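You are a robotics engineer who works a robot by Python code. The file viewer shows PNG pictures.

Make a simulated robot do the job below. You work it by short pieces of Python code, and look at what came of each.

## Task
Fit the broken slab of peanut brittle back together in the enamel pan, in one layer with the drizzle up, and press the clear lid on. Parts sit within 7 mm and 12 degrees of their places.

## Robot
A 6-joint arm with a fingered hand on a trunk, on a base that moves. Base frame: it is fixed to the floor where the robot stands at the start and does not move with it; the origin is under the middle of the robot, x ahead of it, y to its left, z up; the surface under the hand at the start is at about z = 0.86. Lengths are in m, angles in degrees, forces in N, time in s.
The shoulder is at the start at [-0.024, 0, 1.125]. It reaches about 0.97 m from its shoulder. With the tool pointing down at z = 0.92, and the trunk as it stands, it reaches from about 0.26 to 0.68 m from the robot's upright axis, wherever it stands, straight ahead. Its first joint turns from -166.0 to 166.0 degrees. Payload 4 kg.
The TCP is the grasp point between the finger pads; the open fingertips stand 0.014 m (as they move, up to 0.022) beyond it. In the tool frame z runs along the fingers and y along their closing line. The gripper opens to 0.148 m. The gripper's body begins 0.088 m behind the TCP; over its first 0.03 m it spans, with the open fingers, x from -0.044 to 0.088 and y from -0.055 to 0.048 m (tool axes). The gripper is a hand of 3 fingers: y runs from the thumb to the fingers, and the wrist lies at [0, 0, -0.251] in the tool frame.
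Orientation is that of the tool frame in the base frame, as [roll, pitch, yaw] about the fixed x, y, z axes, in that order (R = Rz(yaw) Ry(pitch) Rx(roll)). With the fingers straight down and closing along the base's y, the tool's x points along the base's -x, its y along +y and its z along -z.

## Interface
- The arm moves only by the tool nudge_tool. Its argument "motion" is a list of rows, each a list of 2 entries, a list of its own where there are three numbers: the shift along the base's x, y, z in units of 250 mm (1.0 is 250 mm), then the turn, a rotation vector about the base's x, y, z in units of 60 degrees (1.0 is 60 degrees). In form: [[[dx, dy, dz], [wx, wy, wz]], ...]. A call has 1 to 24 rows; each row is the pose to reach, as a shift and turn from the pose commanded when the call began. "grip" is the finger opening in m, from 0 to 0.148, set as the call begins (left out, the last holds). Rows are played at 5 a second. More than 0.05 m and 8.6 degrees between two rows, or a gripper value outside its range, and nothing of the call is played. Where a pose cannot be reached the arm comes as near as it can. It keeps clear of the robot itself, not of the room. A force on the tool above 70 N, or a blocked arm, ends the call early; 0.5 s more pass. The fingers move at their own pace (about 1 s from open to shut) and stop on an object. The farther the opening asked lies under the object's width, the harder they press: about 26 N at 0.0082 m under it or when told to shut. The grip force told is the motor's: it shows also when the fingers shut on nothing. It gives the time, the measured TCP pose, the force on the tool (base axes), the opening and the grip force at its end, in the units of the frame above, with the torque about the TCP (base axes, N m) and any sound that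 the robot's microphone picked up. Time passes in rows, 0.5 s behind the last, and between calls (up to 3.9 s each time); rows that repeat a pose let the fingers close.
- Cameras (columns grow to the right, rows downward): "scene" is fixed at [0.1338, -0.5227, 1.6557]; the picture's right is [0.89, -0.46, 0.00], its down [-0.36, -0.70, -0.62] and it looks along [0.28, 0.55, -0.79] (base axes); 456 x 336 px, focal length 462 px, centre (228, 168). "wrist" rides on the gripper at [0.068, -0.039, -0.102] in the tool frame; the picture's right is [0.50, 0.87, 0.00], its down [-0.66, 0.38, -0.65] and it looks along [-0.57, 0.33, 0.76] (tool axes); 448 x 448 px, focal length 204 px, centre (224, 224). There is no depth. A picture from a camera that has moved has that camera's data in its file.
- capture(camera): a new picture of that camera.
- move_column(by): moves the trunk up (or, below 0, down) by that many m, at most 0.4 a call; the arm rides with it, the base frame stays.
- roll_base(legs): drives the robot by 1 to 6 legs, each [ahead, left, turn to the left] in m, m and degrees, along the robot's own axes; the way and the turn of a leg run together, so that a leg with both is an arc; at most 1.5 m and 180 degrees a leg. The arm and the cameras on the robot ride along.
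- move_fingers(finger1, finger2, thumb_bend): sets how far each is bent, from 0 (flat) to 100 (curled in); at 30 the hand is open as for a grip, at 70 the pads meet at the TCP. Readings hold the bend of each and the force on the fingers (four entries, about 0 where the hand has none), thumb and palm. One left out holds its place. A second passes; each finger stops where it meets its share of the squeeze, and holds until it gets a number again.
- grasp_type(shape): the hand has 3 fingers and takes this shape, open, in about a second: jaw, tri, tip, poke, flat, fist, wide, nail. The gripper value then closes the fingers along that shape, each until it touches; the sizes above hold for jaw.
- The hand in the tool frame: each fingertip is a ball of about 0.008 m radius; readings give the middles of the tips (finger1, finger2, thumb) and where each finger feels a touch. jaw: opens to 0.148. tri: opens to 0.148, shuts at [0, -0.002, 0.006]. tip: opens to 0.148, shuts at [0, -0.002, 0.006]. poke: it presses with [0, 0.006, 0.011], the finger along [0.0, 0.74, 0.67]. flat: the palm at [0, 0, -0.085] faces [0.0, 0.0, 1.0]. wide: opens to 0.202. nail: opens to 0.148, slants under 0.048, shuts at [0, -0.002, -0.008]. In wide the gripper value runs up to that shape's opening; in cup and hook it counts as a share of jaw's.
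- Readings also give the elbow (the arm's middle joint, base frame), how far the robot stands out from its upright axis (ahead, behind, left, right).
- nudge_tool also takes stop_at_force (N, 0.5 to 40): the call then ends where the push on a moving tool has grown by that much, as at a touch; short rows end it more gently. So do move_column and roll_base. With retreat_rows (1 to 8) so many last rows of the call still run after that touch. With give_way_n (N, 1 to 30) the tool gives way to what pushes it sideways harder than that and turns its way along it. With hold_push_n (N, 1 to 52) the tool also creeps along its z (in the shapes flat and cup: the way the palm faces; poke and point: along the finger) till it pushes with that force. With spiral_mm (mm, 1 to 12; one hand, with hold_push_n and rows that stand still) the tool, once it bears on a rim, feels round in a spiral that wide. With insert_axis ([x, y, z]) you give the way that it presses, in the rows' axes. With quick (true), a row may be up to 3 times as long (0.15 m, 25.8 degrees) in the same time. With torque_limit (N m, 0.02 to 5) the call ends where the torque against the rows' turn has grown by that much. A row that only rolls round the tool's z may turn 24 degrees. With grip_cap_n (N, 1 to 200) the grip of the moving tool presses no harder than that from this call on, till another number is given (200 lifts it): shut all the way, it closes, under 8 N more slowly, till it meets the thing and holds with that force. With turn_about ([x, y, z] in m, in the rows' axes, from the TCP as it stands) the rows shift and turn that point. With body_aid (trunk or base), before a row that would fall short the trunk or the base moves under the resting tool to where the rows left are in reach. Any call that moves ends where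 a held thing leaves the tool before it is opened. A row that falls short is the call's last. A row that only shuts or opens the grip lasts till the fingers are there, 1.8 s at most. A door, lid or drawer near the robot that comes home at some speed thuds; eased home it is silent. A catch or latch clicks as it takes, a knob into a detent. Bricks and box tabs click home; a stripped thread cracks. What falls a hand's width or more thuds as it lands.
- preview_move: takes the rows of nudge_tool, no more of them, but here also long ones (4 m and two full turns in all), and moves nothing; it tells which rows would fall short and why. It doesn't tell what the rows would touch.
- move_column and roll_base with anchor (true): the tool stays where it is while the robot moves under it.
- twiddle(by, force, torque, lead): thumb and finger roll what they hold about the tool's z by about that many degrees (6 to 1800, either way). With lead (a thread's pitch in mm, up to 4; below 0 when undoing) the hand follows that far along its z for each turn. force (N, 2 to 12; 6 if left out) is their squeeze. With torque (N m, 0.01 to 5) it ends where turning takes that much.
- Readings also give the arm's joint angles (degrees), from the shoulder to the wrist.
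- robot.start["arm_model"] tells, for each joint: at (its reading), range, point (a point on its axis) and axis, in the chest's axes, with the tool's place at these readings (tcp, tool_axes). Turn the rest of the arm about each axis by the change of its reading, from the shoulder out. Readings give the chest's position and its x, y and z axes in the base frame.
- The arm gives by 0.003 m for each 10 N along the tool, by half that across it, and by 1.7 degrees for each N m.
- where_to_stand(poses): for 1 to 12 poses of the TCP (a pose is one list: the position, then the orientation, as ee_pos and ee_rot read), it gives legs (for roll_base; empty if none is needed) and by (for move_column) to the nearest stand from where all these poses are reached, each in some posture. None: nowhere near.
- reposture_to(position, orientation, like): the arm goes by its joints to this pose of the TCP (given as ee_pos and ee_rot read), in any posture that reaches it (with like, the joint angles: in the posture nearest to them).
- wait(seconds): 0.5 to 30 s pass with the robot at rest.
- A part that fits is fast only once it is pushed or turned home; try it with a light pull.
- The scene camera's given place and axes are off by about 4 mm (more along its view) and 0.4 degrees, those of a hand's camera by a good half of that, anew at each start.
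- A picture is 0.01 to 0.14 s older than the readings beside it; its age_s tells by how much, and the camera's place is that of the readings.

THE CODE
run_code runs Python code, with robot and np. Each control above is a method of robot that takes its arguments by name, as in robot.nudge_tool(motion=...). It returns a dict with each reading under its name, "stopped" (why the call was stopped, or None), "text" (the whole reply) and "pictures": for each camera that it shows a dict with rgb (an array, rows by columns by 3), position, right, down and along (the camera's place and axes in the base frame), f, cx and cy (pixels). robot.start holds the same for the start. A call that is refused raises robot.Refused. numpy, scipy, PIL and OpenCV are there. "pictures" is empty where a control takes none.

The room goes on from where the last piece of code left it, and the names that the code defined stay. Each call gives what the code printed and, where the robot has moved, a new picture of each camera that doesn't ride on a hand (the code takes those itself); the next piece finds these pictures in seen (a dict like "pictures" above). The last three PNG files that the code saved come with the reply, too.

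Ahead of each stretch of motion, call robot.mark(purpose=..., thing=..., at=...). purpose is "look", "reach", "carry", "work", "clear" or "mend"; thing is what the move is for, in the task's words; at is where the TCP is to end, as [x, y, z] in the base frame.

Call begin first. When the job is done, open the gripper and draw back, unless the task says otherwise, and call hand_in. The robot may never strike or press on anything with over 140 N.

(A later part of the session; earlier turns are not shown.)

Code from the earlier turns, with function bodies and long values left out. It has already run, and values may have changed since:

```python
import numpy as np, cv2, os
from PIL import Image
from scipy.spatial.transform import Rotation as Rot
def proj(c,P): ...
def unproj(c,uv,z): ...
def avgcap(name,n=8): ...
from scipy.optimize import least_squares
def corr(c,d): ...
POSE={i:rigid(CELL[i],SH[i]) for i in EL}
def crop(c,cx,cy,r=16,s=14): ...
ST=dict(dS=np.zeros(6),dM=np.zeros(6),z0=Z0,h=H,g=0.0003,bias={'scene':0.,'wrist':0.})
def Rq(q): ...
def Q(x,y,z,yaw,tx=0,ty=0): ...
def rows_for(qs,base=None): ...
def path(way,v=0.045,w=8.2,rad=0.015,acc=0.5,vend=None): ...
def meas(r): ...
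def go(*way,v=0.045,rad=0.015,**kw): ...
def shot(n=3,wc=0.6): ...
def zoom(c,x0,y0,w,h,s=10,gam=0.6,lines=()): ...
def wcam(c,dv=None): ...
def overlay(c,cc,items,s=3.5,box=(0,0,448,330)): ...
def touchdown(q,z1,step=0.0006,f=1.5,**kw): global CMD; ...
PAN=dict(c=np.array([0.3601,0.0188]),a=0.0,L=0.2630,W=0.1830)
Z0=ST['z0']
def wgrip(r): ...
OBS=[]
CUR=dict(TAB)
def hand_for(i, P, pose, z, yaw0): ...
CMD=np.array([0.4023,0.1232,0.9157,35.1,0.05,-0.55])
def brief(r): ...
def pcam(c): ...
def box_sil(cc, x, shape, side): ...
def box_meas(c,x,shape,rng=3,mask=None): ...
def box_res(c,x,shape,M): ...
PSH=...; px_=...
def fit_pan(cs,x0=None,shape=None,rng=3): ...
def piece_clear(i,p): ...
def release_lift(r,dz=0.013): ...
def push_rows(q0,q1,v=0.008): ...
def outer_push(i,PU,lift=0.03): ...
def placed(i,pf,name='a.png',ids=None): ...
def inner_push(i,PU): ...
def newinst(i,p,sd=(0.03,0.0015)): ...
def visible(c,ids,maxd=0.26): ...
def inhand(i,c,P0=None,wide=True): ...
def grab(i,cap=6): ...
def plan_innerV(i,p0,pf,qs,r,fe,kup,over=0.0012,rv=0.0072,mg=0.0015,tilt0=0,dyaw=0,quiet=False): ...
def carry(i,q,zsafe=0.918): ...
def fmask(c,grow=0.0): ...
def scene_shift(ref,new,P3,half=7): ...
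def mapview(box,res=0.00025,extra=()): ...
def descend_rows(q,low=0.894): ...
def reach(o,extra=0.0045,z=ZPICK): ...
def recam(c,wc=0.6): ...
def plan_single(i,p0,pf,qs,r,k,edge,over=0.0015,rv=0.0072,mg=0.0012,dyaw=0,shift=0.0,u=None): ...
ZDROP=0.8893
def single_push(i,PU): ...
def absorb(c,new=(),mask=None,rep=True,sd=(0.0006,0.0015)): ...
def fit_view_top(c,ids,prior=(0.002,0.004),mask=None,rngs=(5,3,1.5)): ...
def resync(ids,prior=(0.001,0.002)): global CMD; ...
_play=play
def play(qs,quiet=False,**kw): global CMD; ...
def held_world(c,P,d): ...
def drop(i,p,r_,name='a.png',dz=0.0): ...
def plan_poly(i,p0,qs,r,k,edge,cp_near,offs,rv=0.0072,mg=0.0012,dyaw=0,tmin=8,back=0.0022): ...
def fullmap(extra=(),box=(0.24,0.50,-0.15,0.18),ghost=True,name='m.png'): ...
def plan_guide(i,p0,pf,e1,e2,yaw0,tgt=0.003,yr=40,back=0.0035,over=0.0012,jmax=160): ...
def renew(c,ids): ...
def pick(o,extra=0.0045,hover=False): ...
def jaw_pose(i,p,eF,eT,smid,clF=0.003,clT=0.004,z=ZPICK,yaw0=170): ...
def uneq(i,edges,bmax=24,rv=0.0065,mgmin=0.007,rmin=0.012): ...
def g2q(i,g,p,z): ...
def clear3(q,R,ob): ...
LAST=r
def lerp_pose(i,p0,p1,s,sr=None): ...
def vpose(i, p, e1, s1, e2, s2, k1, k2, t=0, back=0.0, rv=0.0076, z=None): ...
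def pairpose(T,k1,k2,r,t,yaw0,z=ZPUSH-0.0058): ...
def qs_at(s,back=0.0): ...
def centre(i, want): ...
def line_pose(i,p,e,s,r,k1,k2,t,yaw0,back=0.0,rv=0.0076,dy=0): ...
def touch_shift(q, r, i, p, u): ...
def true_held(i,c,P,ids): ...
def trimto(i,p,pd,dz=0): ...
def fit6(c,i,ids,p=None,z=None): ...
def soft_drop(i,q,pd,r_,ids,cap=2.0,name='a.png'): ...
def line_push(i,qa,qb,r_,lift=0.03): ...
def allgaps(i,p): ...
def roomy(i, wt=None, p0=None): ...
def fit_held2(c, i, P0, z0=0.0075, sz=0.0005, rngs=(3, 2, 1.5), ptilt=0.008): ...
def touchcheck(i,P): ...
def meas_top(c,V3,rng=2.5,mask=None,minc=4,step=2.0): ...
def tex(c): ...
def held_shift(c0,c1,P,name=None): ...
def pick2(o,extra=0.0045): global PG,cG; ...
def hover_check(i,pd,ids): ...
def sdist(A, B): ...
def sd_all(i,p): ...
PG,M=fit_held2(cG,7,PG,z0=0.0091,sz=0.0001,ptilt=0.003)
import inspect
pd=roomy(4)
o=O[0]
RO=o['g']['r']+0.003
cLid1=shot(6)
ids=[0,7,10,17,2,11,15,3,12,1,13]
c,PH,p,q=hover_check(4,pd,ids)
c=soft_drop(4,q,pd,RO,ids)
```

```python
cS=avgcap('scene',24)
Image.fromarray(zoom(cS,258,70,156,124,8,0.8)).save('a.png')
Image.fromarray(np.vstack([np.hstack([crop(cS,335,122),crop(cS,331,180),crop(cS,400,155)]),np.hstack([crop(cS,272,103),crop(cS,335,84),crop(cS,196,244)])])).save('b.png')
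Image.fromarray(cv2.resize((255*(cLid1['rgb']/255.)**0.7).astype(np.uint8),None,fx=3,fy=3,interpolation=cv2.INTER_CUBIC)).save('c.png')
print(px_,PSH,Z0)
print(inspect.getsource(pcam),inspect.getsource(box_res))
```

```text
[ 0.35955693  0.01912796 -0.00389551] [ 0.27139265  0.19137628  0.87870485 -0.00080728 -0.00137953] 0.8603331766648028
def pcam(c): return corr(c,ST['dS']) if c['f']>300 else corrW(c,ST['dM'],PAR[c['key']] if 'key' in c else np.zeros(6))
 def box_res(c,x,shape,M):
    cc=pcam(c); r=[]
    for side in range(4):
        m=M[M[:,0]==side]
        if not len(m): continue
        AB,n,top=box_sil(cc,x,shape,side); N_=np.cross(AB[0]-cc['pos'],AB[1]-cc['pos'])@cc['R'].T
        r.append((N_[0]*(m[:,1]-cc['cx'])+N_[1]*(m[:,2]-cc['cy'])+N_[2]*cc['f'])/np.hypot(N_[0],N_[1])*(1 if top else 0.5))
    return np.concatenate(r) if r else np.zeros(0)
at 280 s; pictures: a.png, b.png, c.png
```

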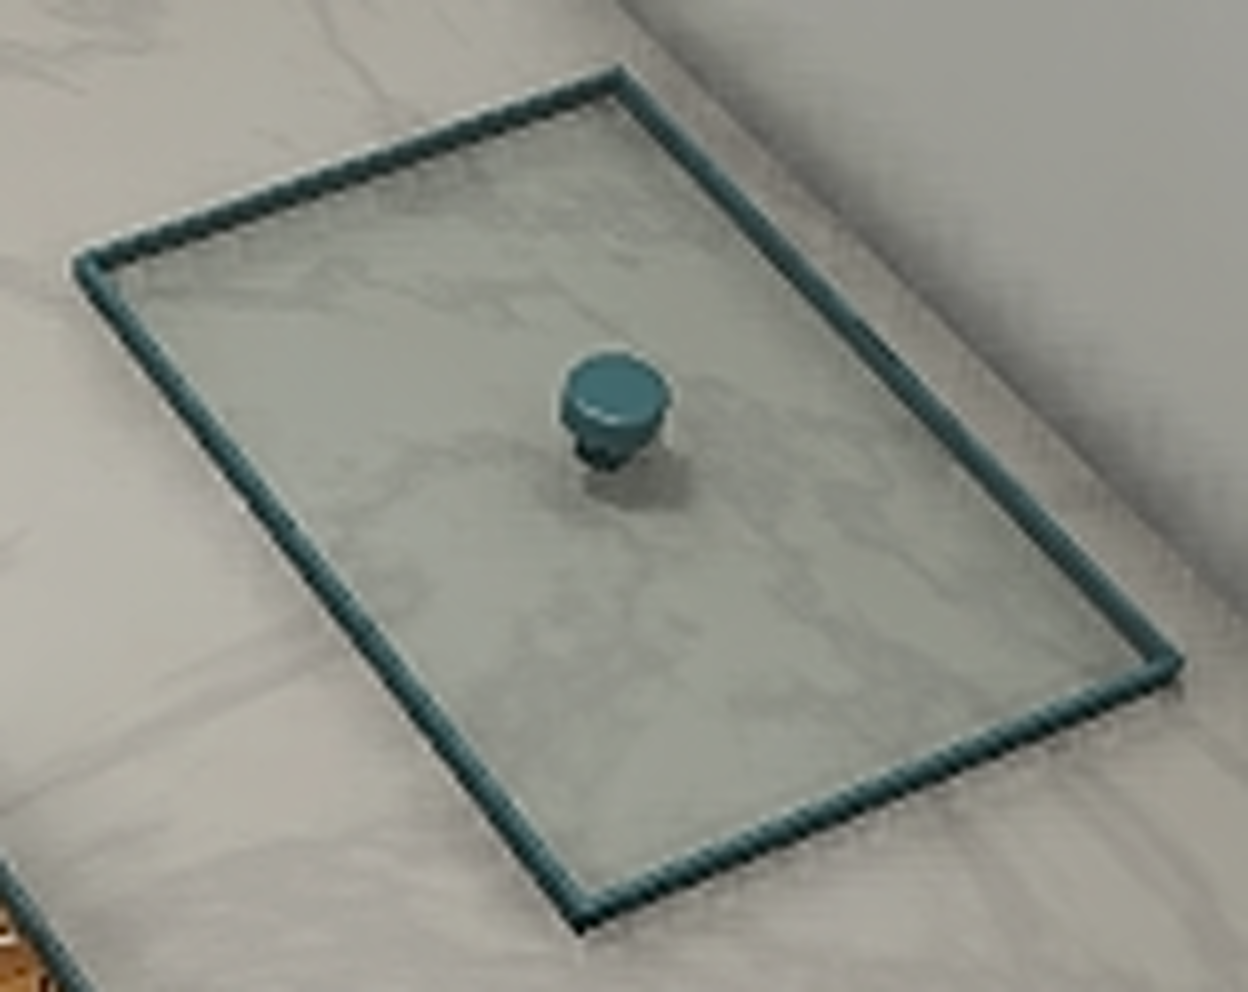

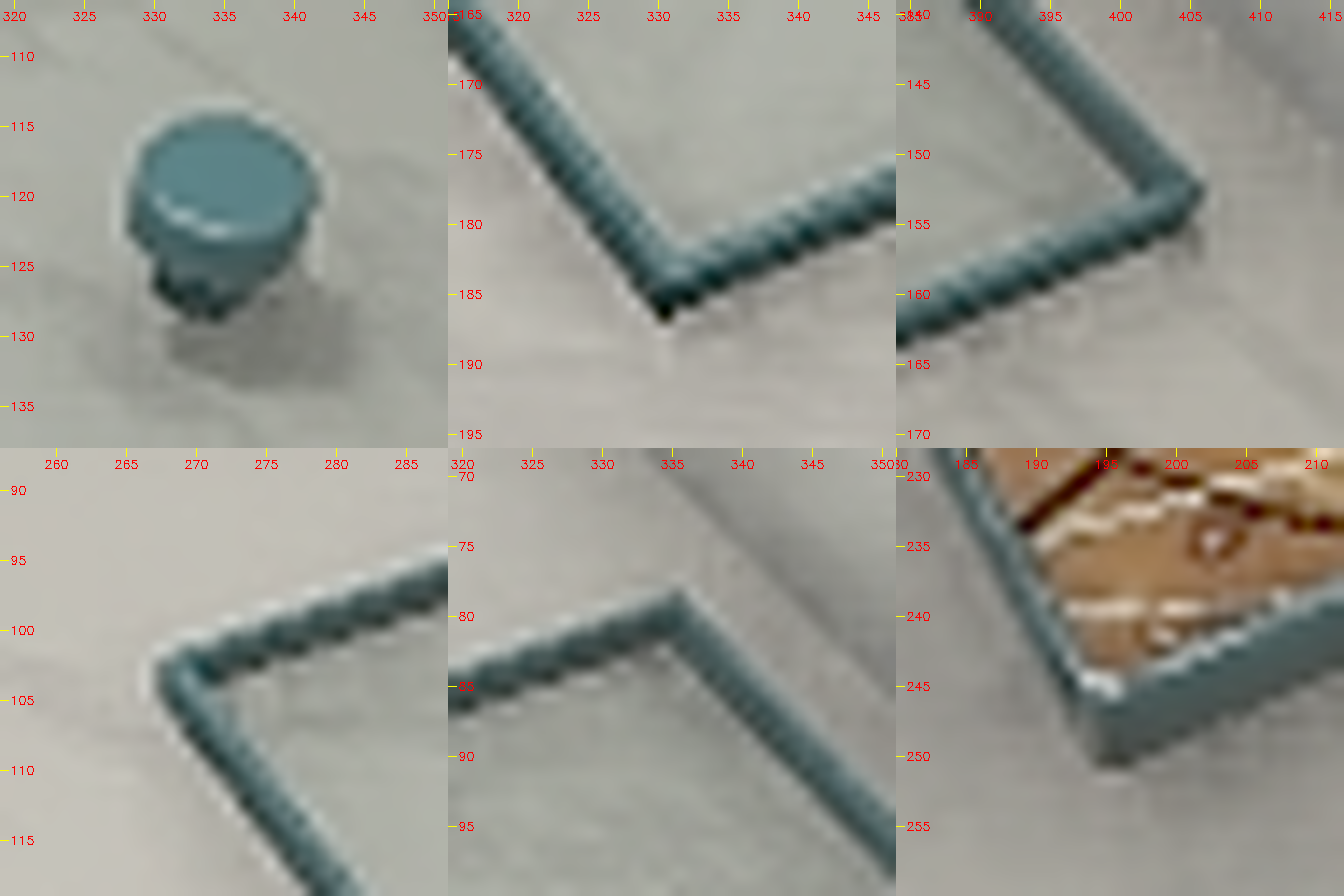

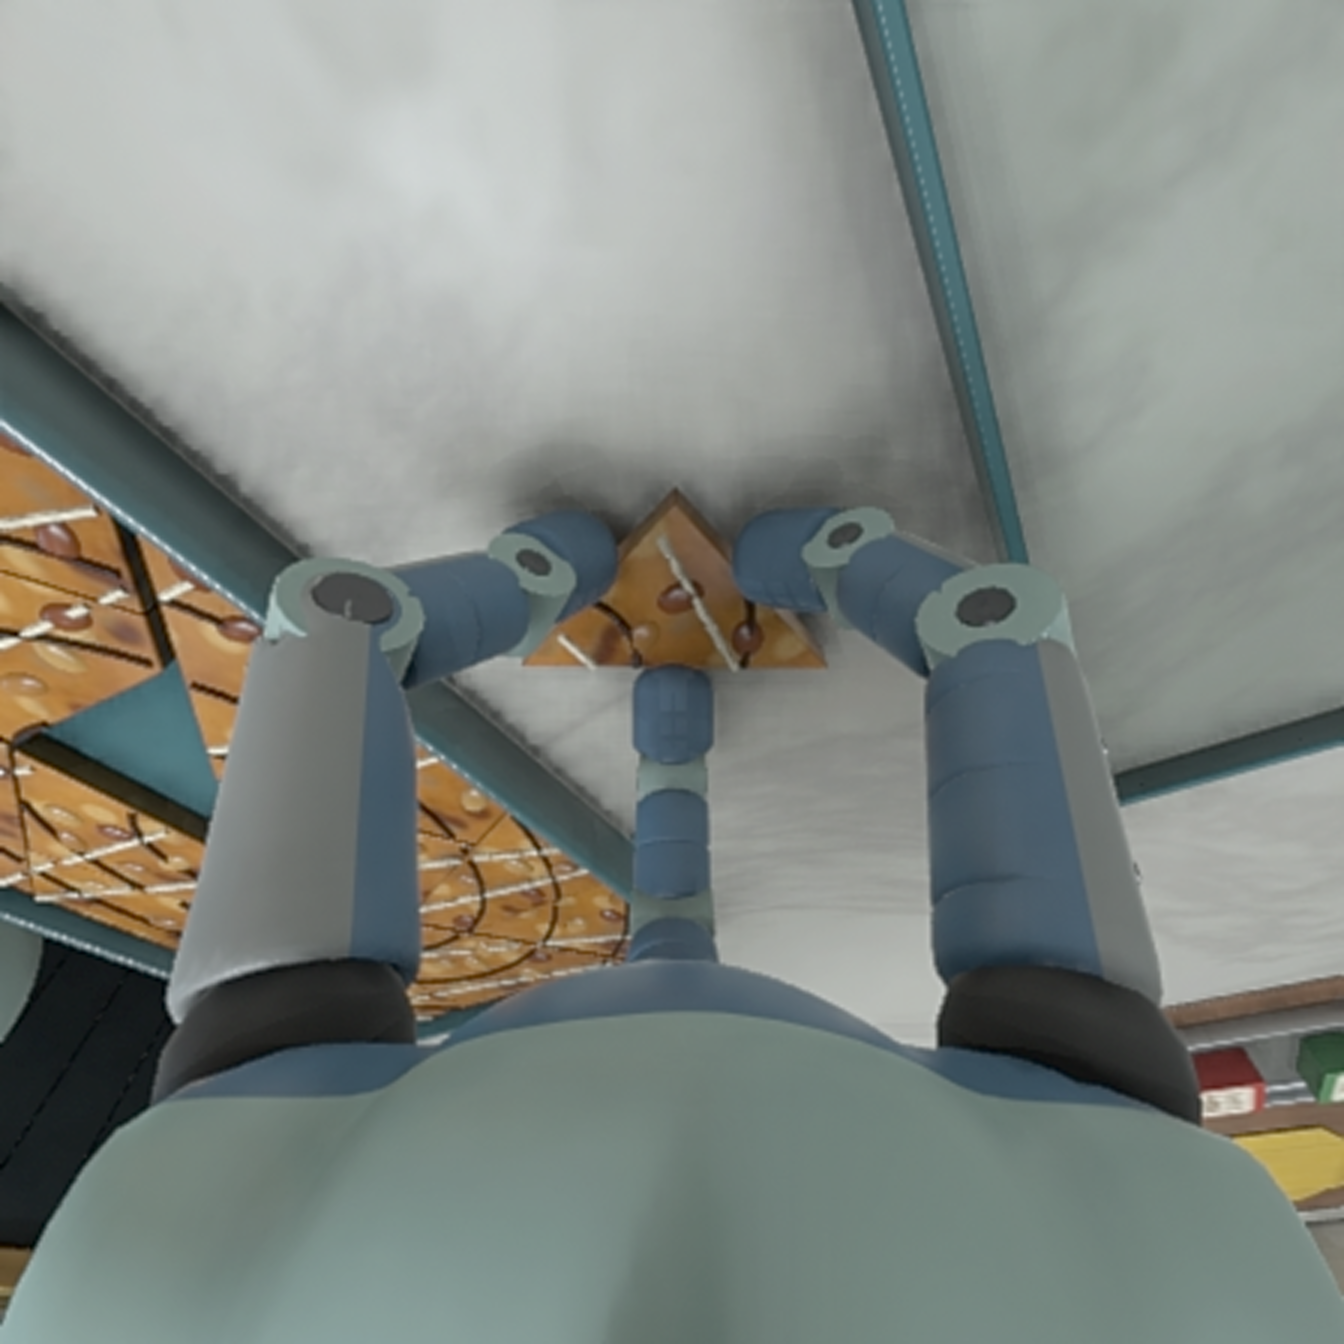

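```python
views={}
for ob_ in OBS:
    if ob_['cam']=='wrist': views[id(ob_['c'])]=ob_['c']
views=list(views.values())+[cLid1,c]
K=np.array([0.685,0.025,0.885]); cand=[]
for k,v in enumerate(views):
    cc=pcam(v); d=(K-cc['pos']); 
    if d@cc['R'][2]<0.02: continue
    uv=proj(cc,K)
    if 10<uv[0]<438 and 10<uv[1]<438 and not fmask(v,0.0)[int(uv[1]),int(uv[0])]: cand.append((np.linalg.norm(d),k,uv)); 
cand.sort(key=lambda x:x[0]); print(len(views),[(round(a,3),k,uv.round().tolist()) for a,k,uv in cand])
ims=[cv2.resize((255*(views[k]['rgb']/255.)**0.7).astype(np.uint8),None,fx=1.2,fy=1.2,interpolation=cv2.INTER_CUBIC) for a,k,uv in cand[:6]]
while len(ims)<6: ims.append(ims[0]*0)
Image.fromarray(np.vstack([np.hstack(ims[:3]),np.hstack(ims[3:])])).save('a.png')
ims=[crop(views[k],*uv,r=32,s=7) for a,k,uv in cand[:6]]
while len(ims)<6: ims.append(ims[0]*0)
Image.fromarray(np.vstack([np.hstack(ims[:3]),np.hstack(ims[3:])])).save('b.png')
```

```text
49 []
Traceback (most recent call last):
  File "code182", line 13, in <module>
    while len(ims)<6: ims.append(ims[0]*0)
                                 ~~~^^^
IndexError: list index out of range
at 280 s; pictures: none, as the robot has not moved
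```

```python
NS=np.array([(-1,0),(1,0),(0,1),(0,-1)],float)
def lid_lines(cc,T,sh):
    # T: (R,t) lid frame (origin: centre of bottom), sh: Lo,Wo,thick,height ; returns silhouettes (side,which,AB,outward dir)
    R,t=T; Lo,Wo,th,h=sh; cl=R.inv().apply(cc['pos']-t); out=[]
    for s in range(4):
        n=NS[s]; tt=np.array([-n[1],n[0]]); hw,hl=(Wo/2,Lo/2) if s<2 else (Lo/2,Wo/2); cu=n@cl[:2]
        C=np.array([(hw,0),(hw,h),(hw-th,0),(hw-th,h)]); a=(C[:,0]-cu)/(cl[2]-C[:,1])
        for wh,p in ((1,C[a.argmax()]),(-1,C[a.argmin()])):
            AB=np.array([[*(n*p[0]+tt*e*(hl-0.016)),p[1]] for e in(-1,1)]); out.append((s,wh,R.apply(AB)+t,R.apply(np.r_[n,0])*wh))
    return out
def lid_meas(c,cc,T,sh,rng=3,mask=None,thr=15):
    Rr=c['rgb'][...,0].astype(np.float32); out=[]
    for k,(s,wh,AB,n) in enumerate(lid_lines(cc,T,sh)):
        for u in np.linspace(0,1,70):
            P=AB[0]+(AB[1]-AB[0])*u
            if (P-cc['pos'])@cc['R'][2]<0.03: continue
            a=proj(cc,P); t=proj(cc,P+(AB[1]-AB[0])*1e-3)-a; t/=np.linalg.norm(t); nn=np.array([t[1],-t[0]])
            if (proj(cc,P+n*1e-3)-a)@nn<0: nn=-nn
            if not(6<a[0]<Rr.shape[1]-6 and 6<a[1]<Rr.shape[0]-6) or (mask is not None and mask[int(a[1]),int(a[0])]): continue
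            ds=np.arange(-rng-2,rng+2.01,0.1); Pq=(a+ds[:,None]*nn).astype(np.float32)-.5; pr=cv2.remap(Rr,Pq[None,:,0],Pq[None,:,1],cv2.INTER_CUBIC)[0]
            g=pr[10:]-pr[:-10]; dg=ds[5:-5]; j=np.argmax(np.where(np.abs(dg)<=rng,g,-1e9))
            if g[j]<thr or abs(dg[j])>rng-0.2: continue
            w=np.clip(g[max(j-8,0):j+9]-0.5*g[j],0,None); out.append((k,0,*(a+nn*(w*dg[max(j-8,0):j+9]).sum()/w.sum())))
    return np.array(out).reshape(-1,4)
def lid_res(cc,T,sh,M):
    r=[]
    for k,(s,wh,AB,n) in enumerate(lid_lines(cc,T,sh)):
        m=M[M[:,0]==k]
        if not len(m): continue
        N_=np.cross(AB[0]-cc['pos'],AB[1]-cc['pos']); N_=(N_*np.sign(N_@n))@cc['R'].T
        r.append((N_[0]*(m[:,2]-cc['cx'])+N_[1]*(m[:,3]-cc['cy'])+N_[2]*cc['f'])/np.hypot(N_[0],N_[1]))
    return np.concatenate(r) if r else np.zeros(0)
LT=lambda x:(Rot.from_euler('z',x[3],degrees=True),np.array(x[:3]))
cs=corr(cS,ST['dS'])
cor=np.array([(267.5,102.8),(335.3,78.3),(406,152.5),(330.5,185.3)])
for z in (0.868,0.875):
    P=unproj(cs,cor,z); print(z,P.round(4),P.mean(0),np.linalg.norm(P-np.roll(P,1,0),axis=1))
for z in (0.89,0.895,0.9): print(unproj(cs,[334.8,118.7],z))
cN=shot(6); m=fmask(cN,-0.0005); dN,sd,med=fit_view_top(cN,ids,(0.0012,0.002),mask=m,rngs=(3,2,1.5))
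VW=[(cS,cs,None),(cLid1,wcam(cLid1),fmask(cLid1,0.002)),(cN,wcam(cN,dN),fmask(cN,0.002))]
y=np.array([685,25,860.3,-1.5,280,200,4,8.])
def unpack(y): return LT([y[0]/1e3,y[1]/1e3,y[2]/1e3,y[3]]),y[4:8]/1e3
for rg in (4,):
  ims=[]
  for (c_,cc,mk) in VW:
    im=cv2.resize(c_['rgb'],None,fx=3,fy=3,interpolation=cv2.INTER_CUBIC)
    for s,wh,AB,n in lid_lines(cc,*unpack(y)):
        Pp=AB[0]+(AB[1]-AB[0])*np.linspace(0,1,50)[:,None]; Pp=Pp[(Pp-cc['pos'])@cc['R'][2]>0.03]
        if len(Pp)>1: cv2.polylines(im,[np.round((proj(cc,Pp)*3-0.5)*16).astype(np.int32)],False,(255,0,0) if wh>0 else (255,255,0),1,cv2.LINE_AA,4)
    ims.append(im)
Image.fromarray(ims[0][200:600,750:1250]).save('a.png'); Image.fromarray(ims[1][:900,700:]).save('b.png'); Image.fromarray(ims[2][600:1200,600:]).save('c.png')
```

```text
0.868 [[ 0.5934  0.169   0.868 ]
 [ 0.7929  0.166   0.868 ]
 [ 0.7855 -0.1123  0.868 ]
 [ 0.5843 -0.1091  0.868 ]] [0.68904727 0.02843309 0.868     ] [0.27826915 0.19948731 0.27838296 0.20118851]
0.875 [[ 0.5894  0.1629  0.875 ]
 [ 0.787   0.1599  0.875 ]
 [ 0.7797 -0.1159  0.875 ]
 [ 0.5803 -0.1128  0.875 ]] [0.68410881 0.02350501 0.875     ] [0.27579425 0.19771309 0.27590705 0.19939916]
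[0.69105721 0.0317253  0.89      ]
[0.68741517 0.02808251 0.895     ]
[0.68377312 0.02443971 0.9       ]
at 280 s; pictures: a.png, b.png, c.png
```

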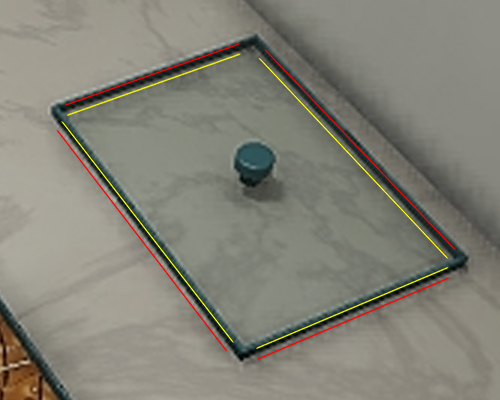

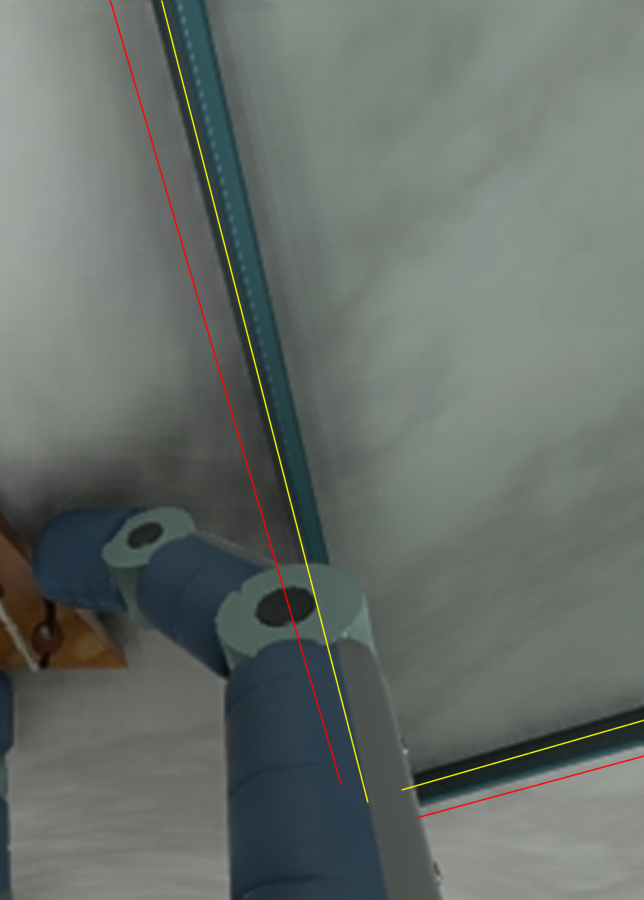

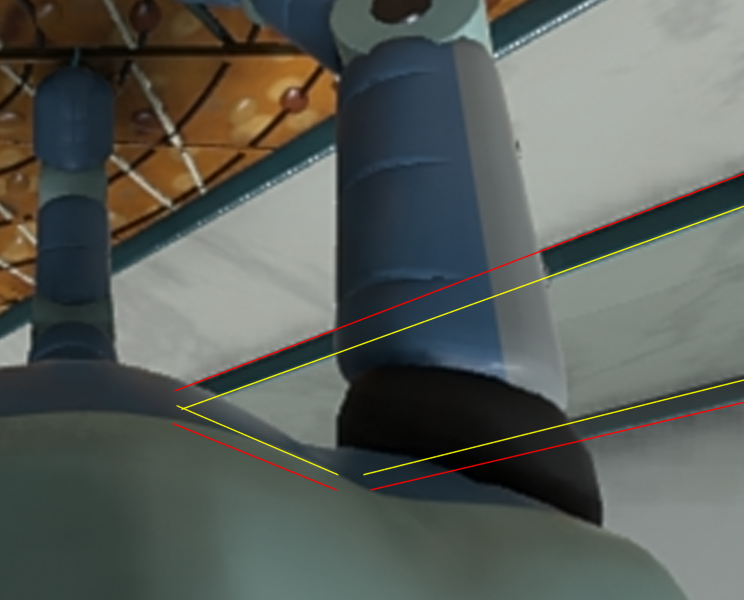

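```python
y=np.array([690,29,860.3,-1.5,279,199,3,9.,0.0])
for rg in (5,3,2,1.5):
    Ms=[lid_meas(c_,cc,*unpack(y),rng=rg if c_['f']<300 else min(rg,2),mask=mk,thr=10) for (c_,cc,mk) in VW]
    f=lambda y:np.concatenate([(lid_res(cc,*unpack(y),M)-(y[8] if c_['f']>300 else y[8]*0.5))*(1.0 if c_['f']>300 else 0.4) for (c_,cc,mk),M in zip(VW,Ms)]+[[(y[2]-860.3)*0.5,y[8]*5]])
    r_=least_squares(f,y,loss='cauchy',f_scale=0.3); y=r_.x
    print(y.round(2),[len(M) for M in Ms],np.median(np.abs(r_.fun)).round(2))
for (c_,cc,mk),M in zip(VW,Ms):
    rr=lid_res(cc,*unpack(y),M); print([(int(k),int((M[:,0]==k).sum()),round(float(np.median(rr[M[:,0]==k])),2)) for k in np.unique(M[:,0])])
def lid_draw(c_,cc,T,sh,s=3,M=None):
    im=cv2.resize(c_['rgb'],None,fx=s,fy=s,interpolation=cv2.INTER_CUBIC)
    for s_,wh,AB,n in lid_lines(cc,T,sh):
        Pp=AB[0]+(AB[1]-AB[0])*np.linspace(0,1,50)[:,None]; Pp=Pp[(Pp-cc['pos'])@cc['R'][2]>0.03]
        if len(Pp)>1: cv2.polylines(im,[np.round((proj(cc,Pp)*s-0.5)*16).astype(np.int32)],False,(255,0,0) if wh>0 else (255,255,0),1,cv2.LINE_AA,4)
    return im
Image.fromarray(lid_draw(cS,cs,*unpack(y),7)[70*7:194*7,258*7:414*7]).save('a.png')
Image.fromarray(np.hstack([lid_draw(*VW[1][:2],*unpack(y))[:1200,700:],lid_draw(*VW[2][:2],*unpack(y))[:1200,700:]])).save('b.png')
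th_=np.linspace(0,2*np.pi,60); circ=lambda r,z,ce:np.c_[ce[0]+r*np.cos(th_),ce[1]+r*np.sin(th_),np.full(60,z)]
ce=y[:2]/1e3
for z in (0.888,0.89,0.892,0.894): print(z,unproj(cs,[334.8,118.7],z))
Image.fromarray(zoom(cS,320,107,32,32,26,0.8,[(proj(cs,circ(0.015,0.892,ce)),(255,0,0)),(proj(cs,circ(0.015,0.882,ce)),(255,255,0)),(proj(cs,circ(0.007,0.869,ce)),(0,255,0))])).save('c.png')
```

```text
[689.92  29.09 860.2   -1.63 279.83 200.38   4.14   7.19   0.01] [560, 65, 13] 0.08
[689.84  29.01 860.36  -1.63 279.81 200.32   4.15   7.08   0.02] [560, 64, 13] 0.09
[689.63  28.76 861.29  -1.63 279.88 200.33   4.35   5.97   0.12] [560, 63, 6] 0.08
[689.39  28.47 862.4   -1.64 279.98 200.39   4.62   4.59   0.25] [560, 55, 6] 0.08
[(0, 70, 0.31), (1, 70, 0.29), (2, 70, 0.26), (3, 70, 0.25), (4, 70, 0.23), (5, 70, 0.2), (6, 70, 0.21), (7, 70, 0.16)]
[(0, 22, 0.07), (1, 23, 0.11), (6, 10, 0.25)]
[(1, 6, -0.03)]
0.888 [0.69251403 0.03318242 0.888     ]
0.89 [0.69105721 0.0317253  0.89      ]
0.892 [0.68960039 0.03026818 0.892     ]
0.894 [0.68814358 0.02881107 0.894     ]
at 280 s; pictures: a.png, b.png, c.png
```

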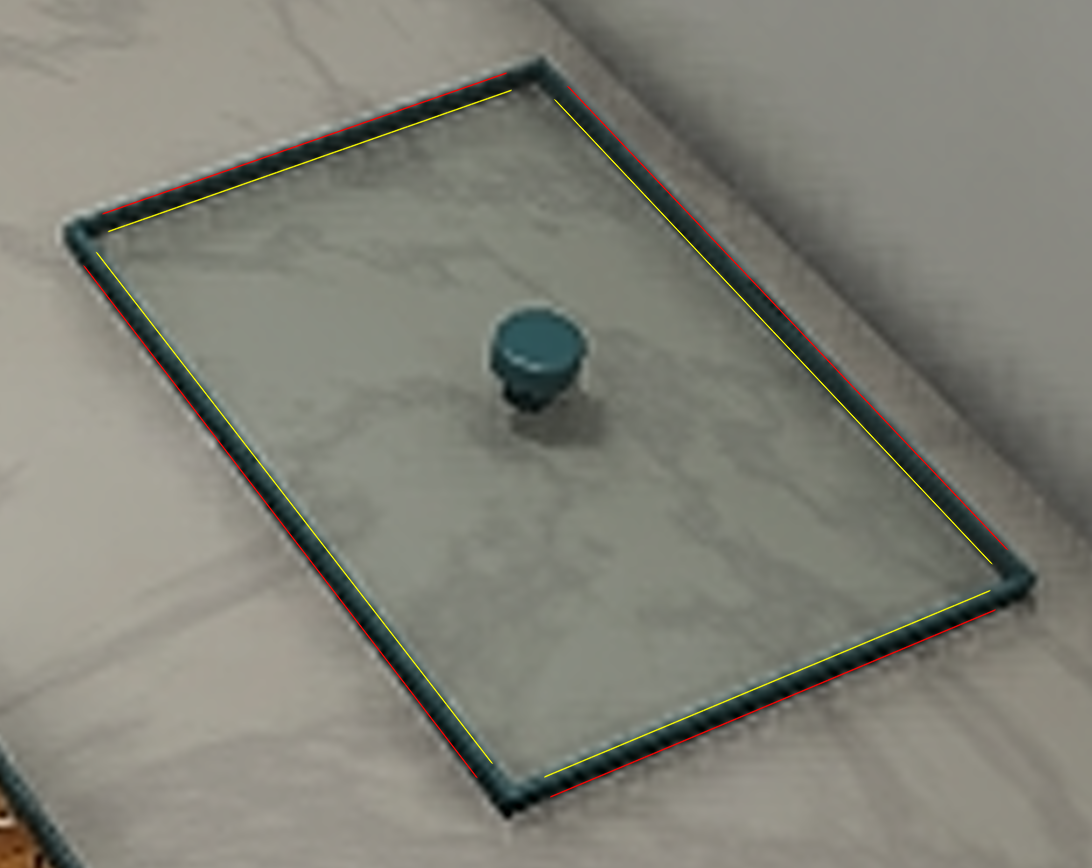

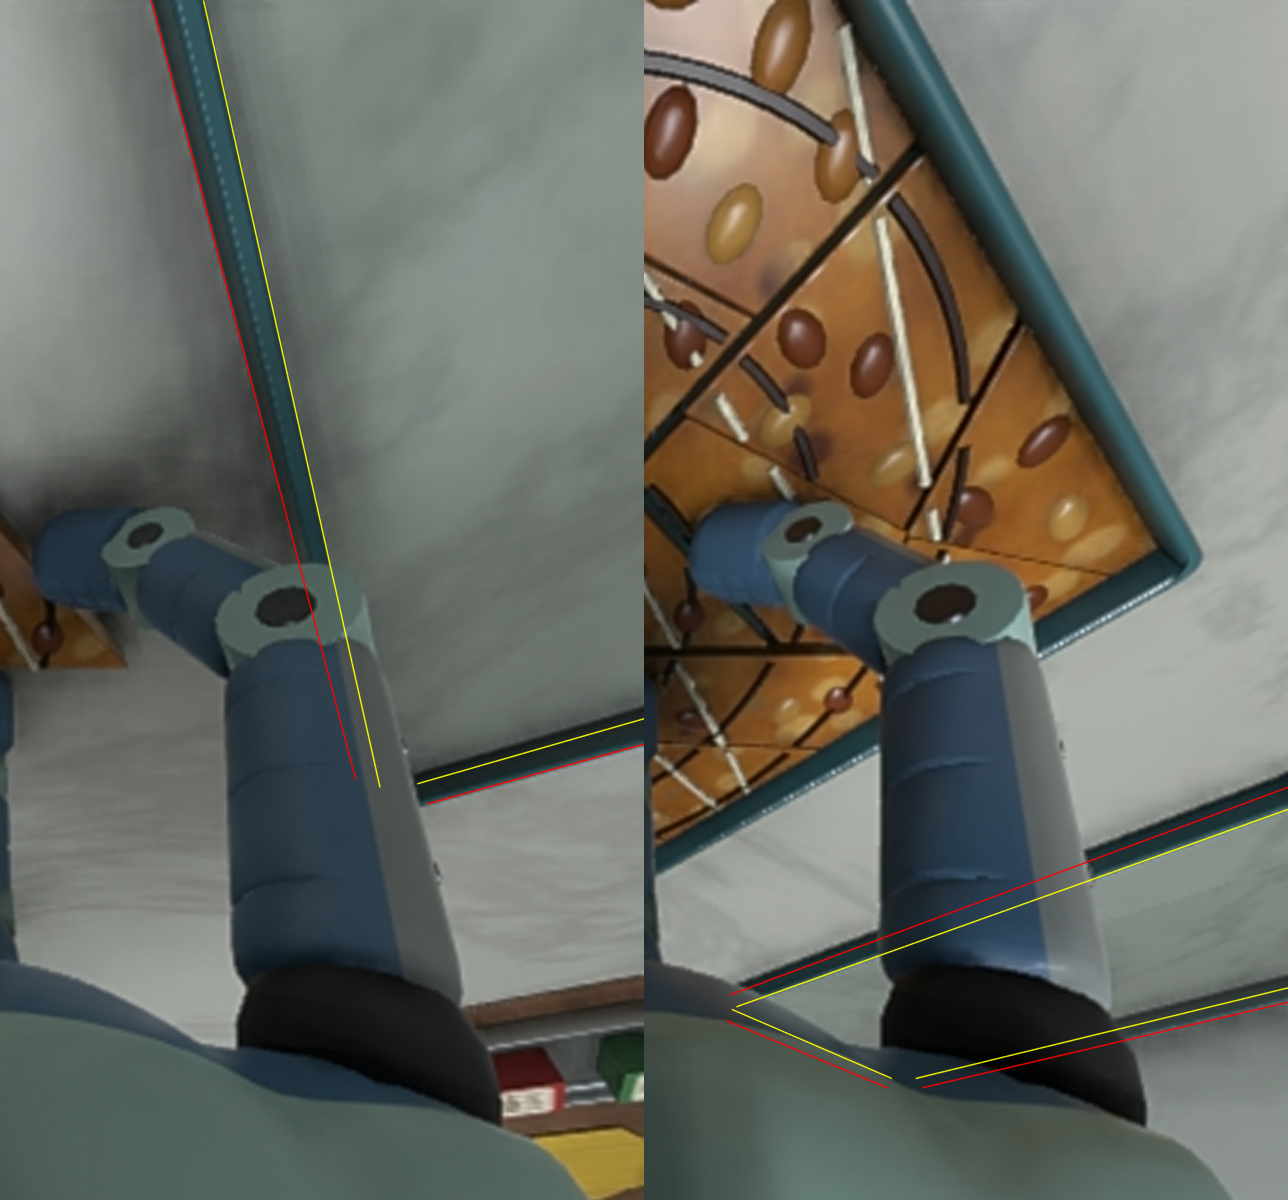

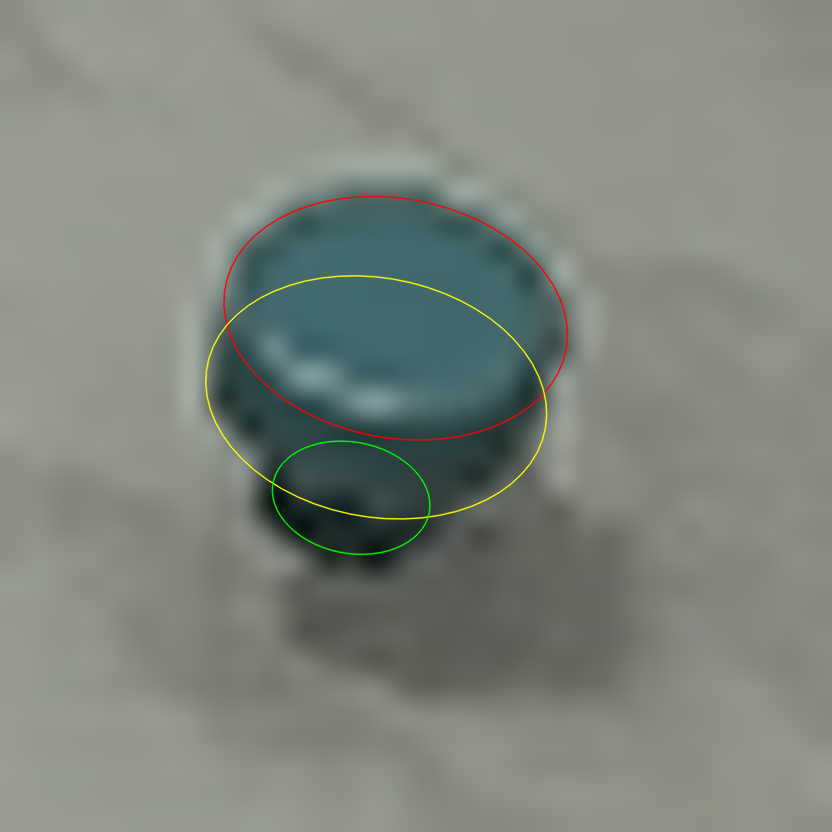

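```python
LSH=np.array([0.280,0.2003,0.004,0.008]); LX=np.array([0.6899,0.0290,0.8603,-1.63])
yawL=101.74
qk=Q(LX[0],LX[1],0.8945,yawL)
up=CMD.copy(); up[2]=0.925; top=qk.copy(); top[2]=0.925
rows=path([up,top,qk],rad=0.02)
print(len(rows)); pv=robot.preview_move(motion=rows_for(rows)); print(pv['text'][:1200])
for dx in (0.003,0.006,0.010):
    print(dx,robot.preview_move(motion=rows_for([top,qk+[dx,0,0,0,0,0],top+[dx,0,0,0,0,0]]))['text'][:400])
print({k:v for k,v in LAST.items() if k not in('pictures','text')})
```

```text
10
every row is in reach
fingertips at the last pose, as now bent (base frame): [[0.698, 0.053, 0.889], [0.707, 0.009, 0.89], [0.664, 0.023, 0.889]]
0.003 every row is in reach
fingertips at the last pose, as now bent (base frame): [[0.701, 0.053, 0.919], [0.71, 0.009, 0.921], [0.667, 0.023, 0.919]]
0.006 every row is in reach
fingertips at the last pose, as now bent (base frame): [[0.704, 0.053, 0.919], [0.713, 0.009, 0.921], [0.67, 0.023, 0.919]]
0.01 would fall short: row 2, 3 (row 2: the arm is stretched; short by 0.01 m and 0.0 degrees; no clear posture reaches the last pose from here; it does with the base 0.1 m ahead and 0.0 to the left; it does with the tool turned by [3.0, -15.0, 0.0] degrees about the base axes; with body_aid the robot looks for a place from which the rows are in reach)
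fingertips at the last pose, as now bent (base fra
{'stopped': None, 'time': 280.2, 'ee_pos': [0.3667, 0.0606, 0.8895], 'ee_rot': [179.9, 0.1, 101.9], 'force': [-0.4, 0.0, 0.2], 'mean force': [0.1, -0.09, -0.02], 'moment': [-0.01, -0.01, 0.03], 'width': 0.0368, 'grasp_force': 0.0, 'shape': 'jaw', 'bend': [60.0, 60.0, 60.0], 'finger forces': [0.0, 0.0, 0.0, 0.0, 0.1, 0.0], 'fingertips': [[0.0227, 0.0132, 0.0056], [-0.0227, 0.0131, 0.005], [-0.0003, -0.0259, 0.0056]], 'joint angles': [7.2, 20.9, 0.0, 126.3, 2.1, 25.1, -20.9], 'elbow': [0.1867, 0.09, 1.4376], "joints allow a turn about the tool's z of": [190.0, -150.0], 'trunk travel left (down, up)': [-0.275, 0.042], 'robot x, y, heading': [-0.0004, 0.1095, 0.1], 'stands out': [0.418, 0.278, 0.351, 0.26], 'chest position': [-0.0545, 0.1099, 1.1293], 'chest axes': [[0.9912, 0.0, -0.1322], [0.0, 1.0, 0.0], [0.1322, 0.0, 0.9912]]}
at 280 s; pictures: scene
```

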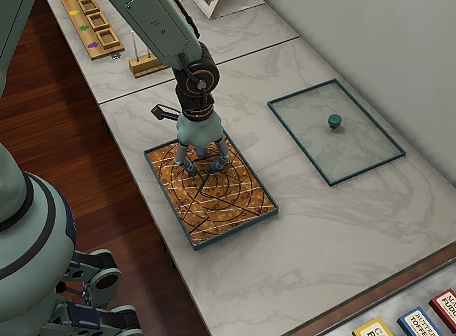

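```python
robot.mark(purpose='reach',thing='clear lid (knob)',at=[float(x) for x in qk[:3]])
q0=CMD.copy(); first=q0.copy(); first[2]+=0.008
save=CMD.copy(); CMD[:]=first; mid=qk.copy(); mid[2]=0.912; rows=[first]+path([up,top,mid],rad=0.02,acc=0.4); CMD[:]=save
rows+=[qk+[0,0,0.008,0,0,0],qk+[0,0,0.002,0,0,0],qk]
r=play(rows,grip=wgrip(0.032))
cK=shot(6); cS2=avgcap('scene',16); print(r['fingertips'],r['joint angles'])
cc=wcam(cK); im=lid_draw(cK,cc,LT(LX),LSH)
for rr,z,col in ((0.015,0.8935,(255,0,0)),(0.015,0.8835,(255,255,0)),(0.008,0.868,(0,255,0))):
    cv2.polylines(im,[np.round((proj(cc,circ(rr,z,LX[:2]))*3-0.5)*16).astype(np.int32)],True,col,1,cv2.LINE_AA,4)
Image.fromarray(im).save('a.png')
Image.fromarray(zoom(cS2,135,115,150,142,8,0.8)).save('b.png')
```

```text
t 283.4 stop None cmd [0.6899, 0.029, 0.8945, 101.74, 0.0, 0.0] err [-0.3, 0.4, 0.7, 0.2, -0.1, -0.0] F [-0.2, 1.0, 1.2] w 0.0477 gf 0.1 bend [57.0, 57.0, 57.0] ff [0.0, 0.0, 0.1, 0.0, 0.0, 0.0] j7 -18.5
[[0.0268, 0.0163, 0.0057], [-0.027, 0.0158, 0.0065], [-0.0003, -0.0317, 0.0068]] [6.5, 68.4, 0.0, 25.9, 0.8, 78.1, -18.5]
at 283 s; pictures: scene, a.png, b.png
```

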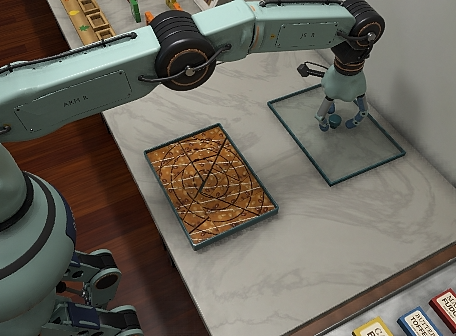

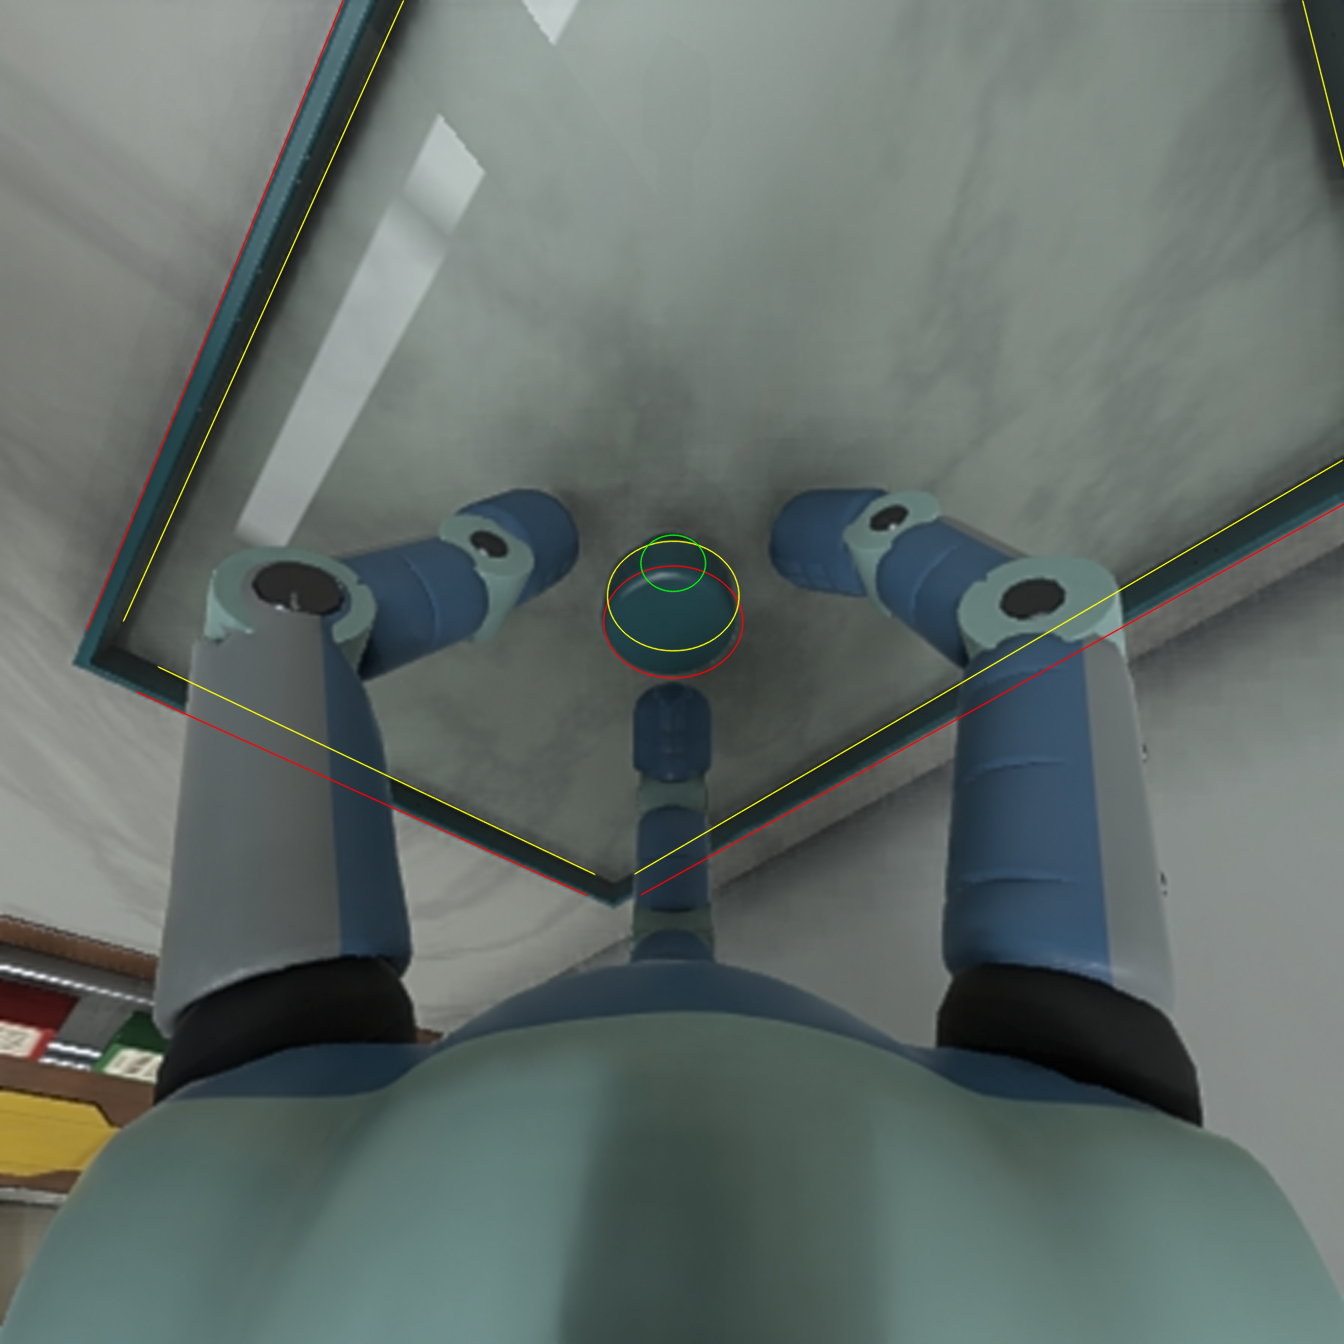

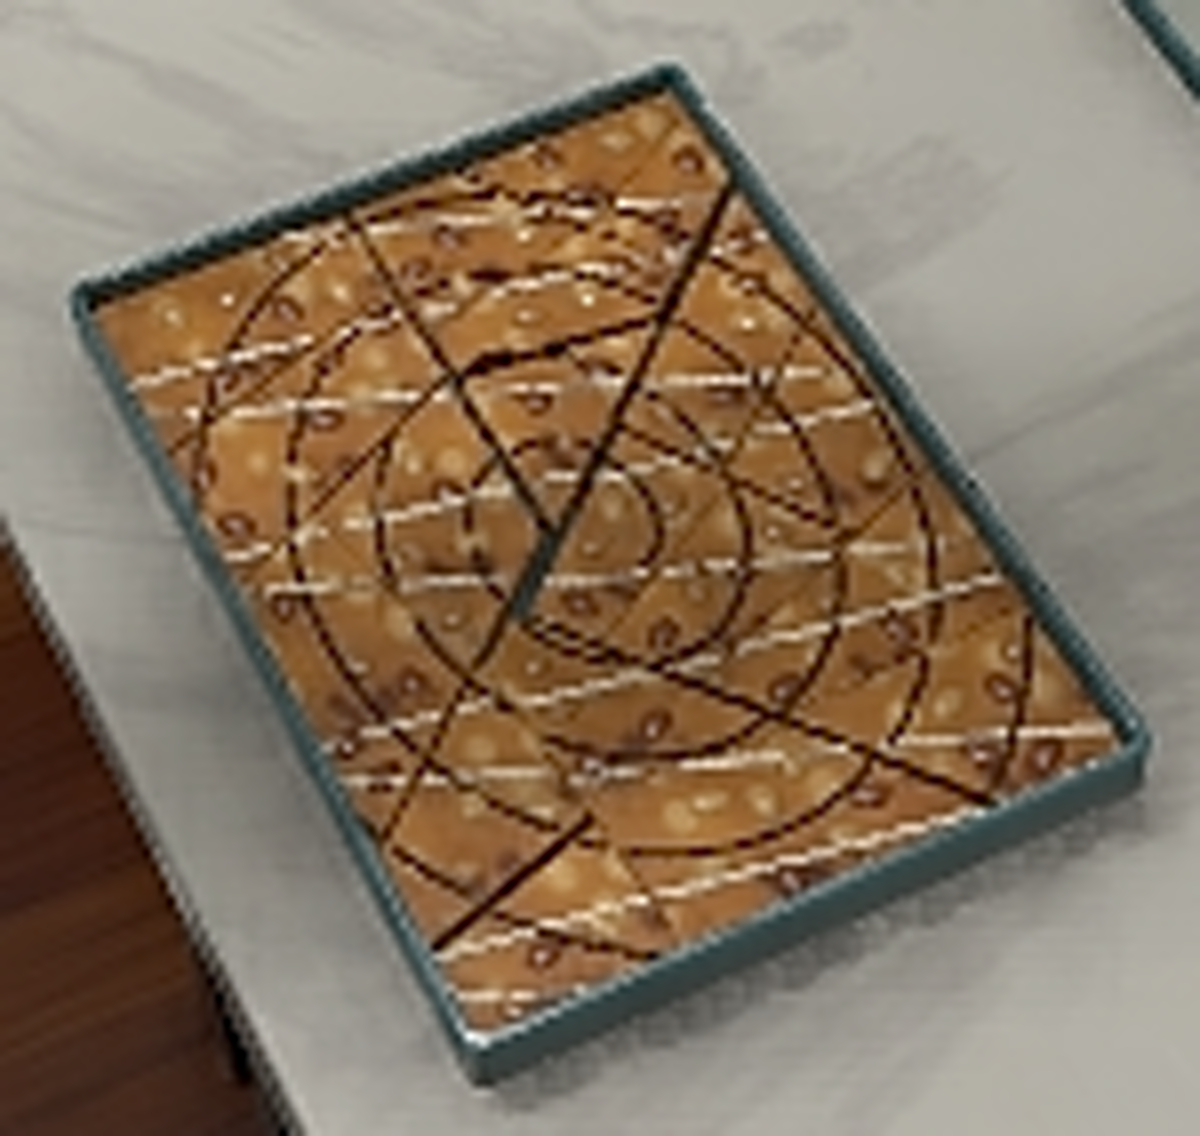

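```python
mk=fmask(cK,0.002)
VW=[(cS,cs,None),(cLid1,wcam(cLid1),fmask(cLid1,0.002)),(cK,wcam(cK),mk)]
y=np.r_[689.9,29,860.3,-1.63,280,200.3,4,8.,0.0,np.zeros(6)]
def cams(y): return [cs,wcam(cLid1),wcam(cK,y[9:15]*1e-3)]
for rg in (3,2.5,2):
    Ms=[lid_meas(c_,cc,*unpack(y),rng=rg if c_['f']<300 else min(rg,2),mask=mk_,thr=8) for (c_,_,mk_),cc in zip(VW,cams(y))]
    f=lambda y:np.concatenate([(lid_res(cc,*unpack(y),M)-(y[8] if c_['f']>300 else y[8]*0.5))*(0.6 if c_['f']>300 else 0.6) for (c_,_,_),cc,M in zip(VW,cams(y),Ms)]+[[(y[2]-860.3)*3,y[8]*5],y[9:12]/0.7*0.3,y[12:15]/2*0.3])
    r_=least_squares(f,y,loss='cauchy',f_scale=0.3); y=r_.x
    print(y.round(2),[len(M) for M in Ms],np.median(np.abs(r_.fun)).round(2))
for cc,M in zip(cams(y),Ms):
    rr=lid_res(cc,*unpack(y),M); print([(int(k),int((M[:,0]==k).sum()),round(float(np.median(rr[M[:,0]==k])),2)) for k in np.unique(M[:,0])])
cc=cams(y)[2]; ce=y[:2]/1e3
Image.fromarray(np.hstack([zoom(cK,194,170,60,66,11,0.55,[(proj(cc,circ(0.015,0.8935,ce)),(255,0,0)),(proj(cc,circ(0.015,0.8835,ce)),(255,255,0))]),zoom(cK,194,170,60,66,11,0.55)])).save('a.png')
Image.fromarray(np.hstack([zoom(cK,15,175,60,66,11,0.5),zoom(cK,85,0,60,66,11,0.5)])).save('b.png')
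```

```text
[690.    29.25 859.25  -1.64 279.53 200.12   3.73   8.6   -0.09   0.29   1.43  -0.01  -0.08  -0.46   0.7 ] [560, 63, 158] 0.06
[690.05  29.26 859.2   -1.65 279.4  200.27   3.74   8.64  -0.1    0.35   2.06   0.09  -0.74  -0.31   0.63] [560, 65, 163] 0.06
[690.06  29.26 859.19  -1.65 279.4  200.3    3.76   8.65  -0.1    0.36   2.24   0.08  -1.09  -0.35   0.62] [560, 65, 162] 0.06
[(0, 70, -0.1), (1, 70, 0.17), (2, 70, -0.17), (3, 70, -0.12), (4, 70, -0.16), (5, 70, -0.25), (6, 70, -0.05), (7, 70, -0.09)]
[(0, 22, -0.0), (1, 23, -0.09), (6, 9, 0.13), (7, 11, 0.32)]
[(0, 45, -0.07), (1, 5, -1.62), (2, 27, -0.12), (3, 29, -0.19), (5, 6, 0.08), (6, 24, -0.05), (7, 26, 0.02)]
at 283 s; pictures: a.png, b.png
```

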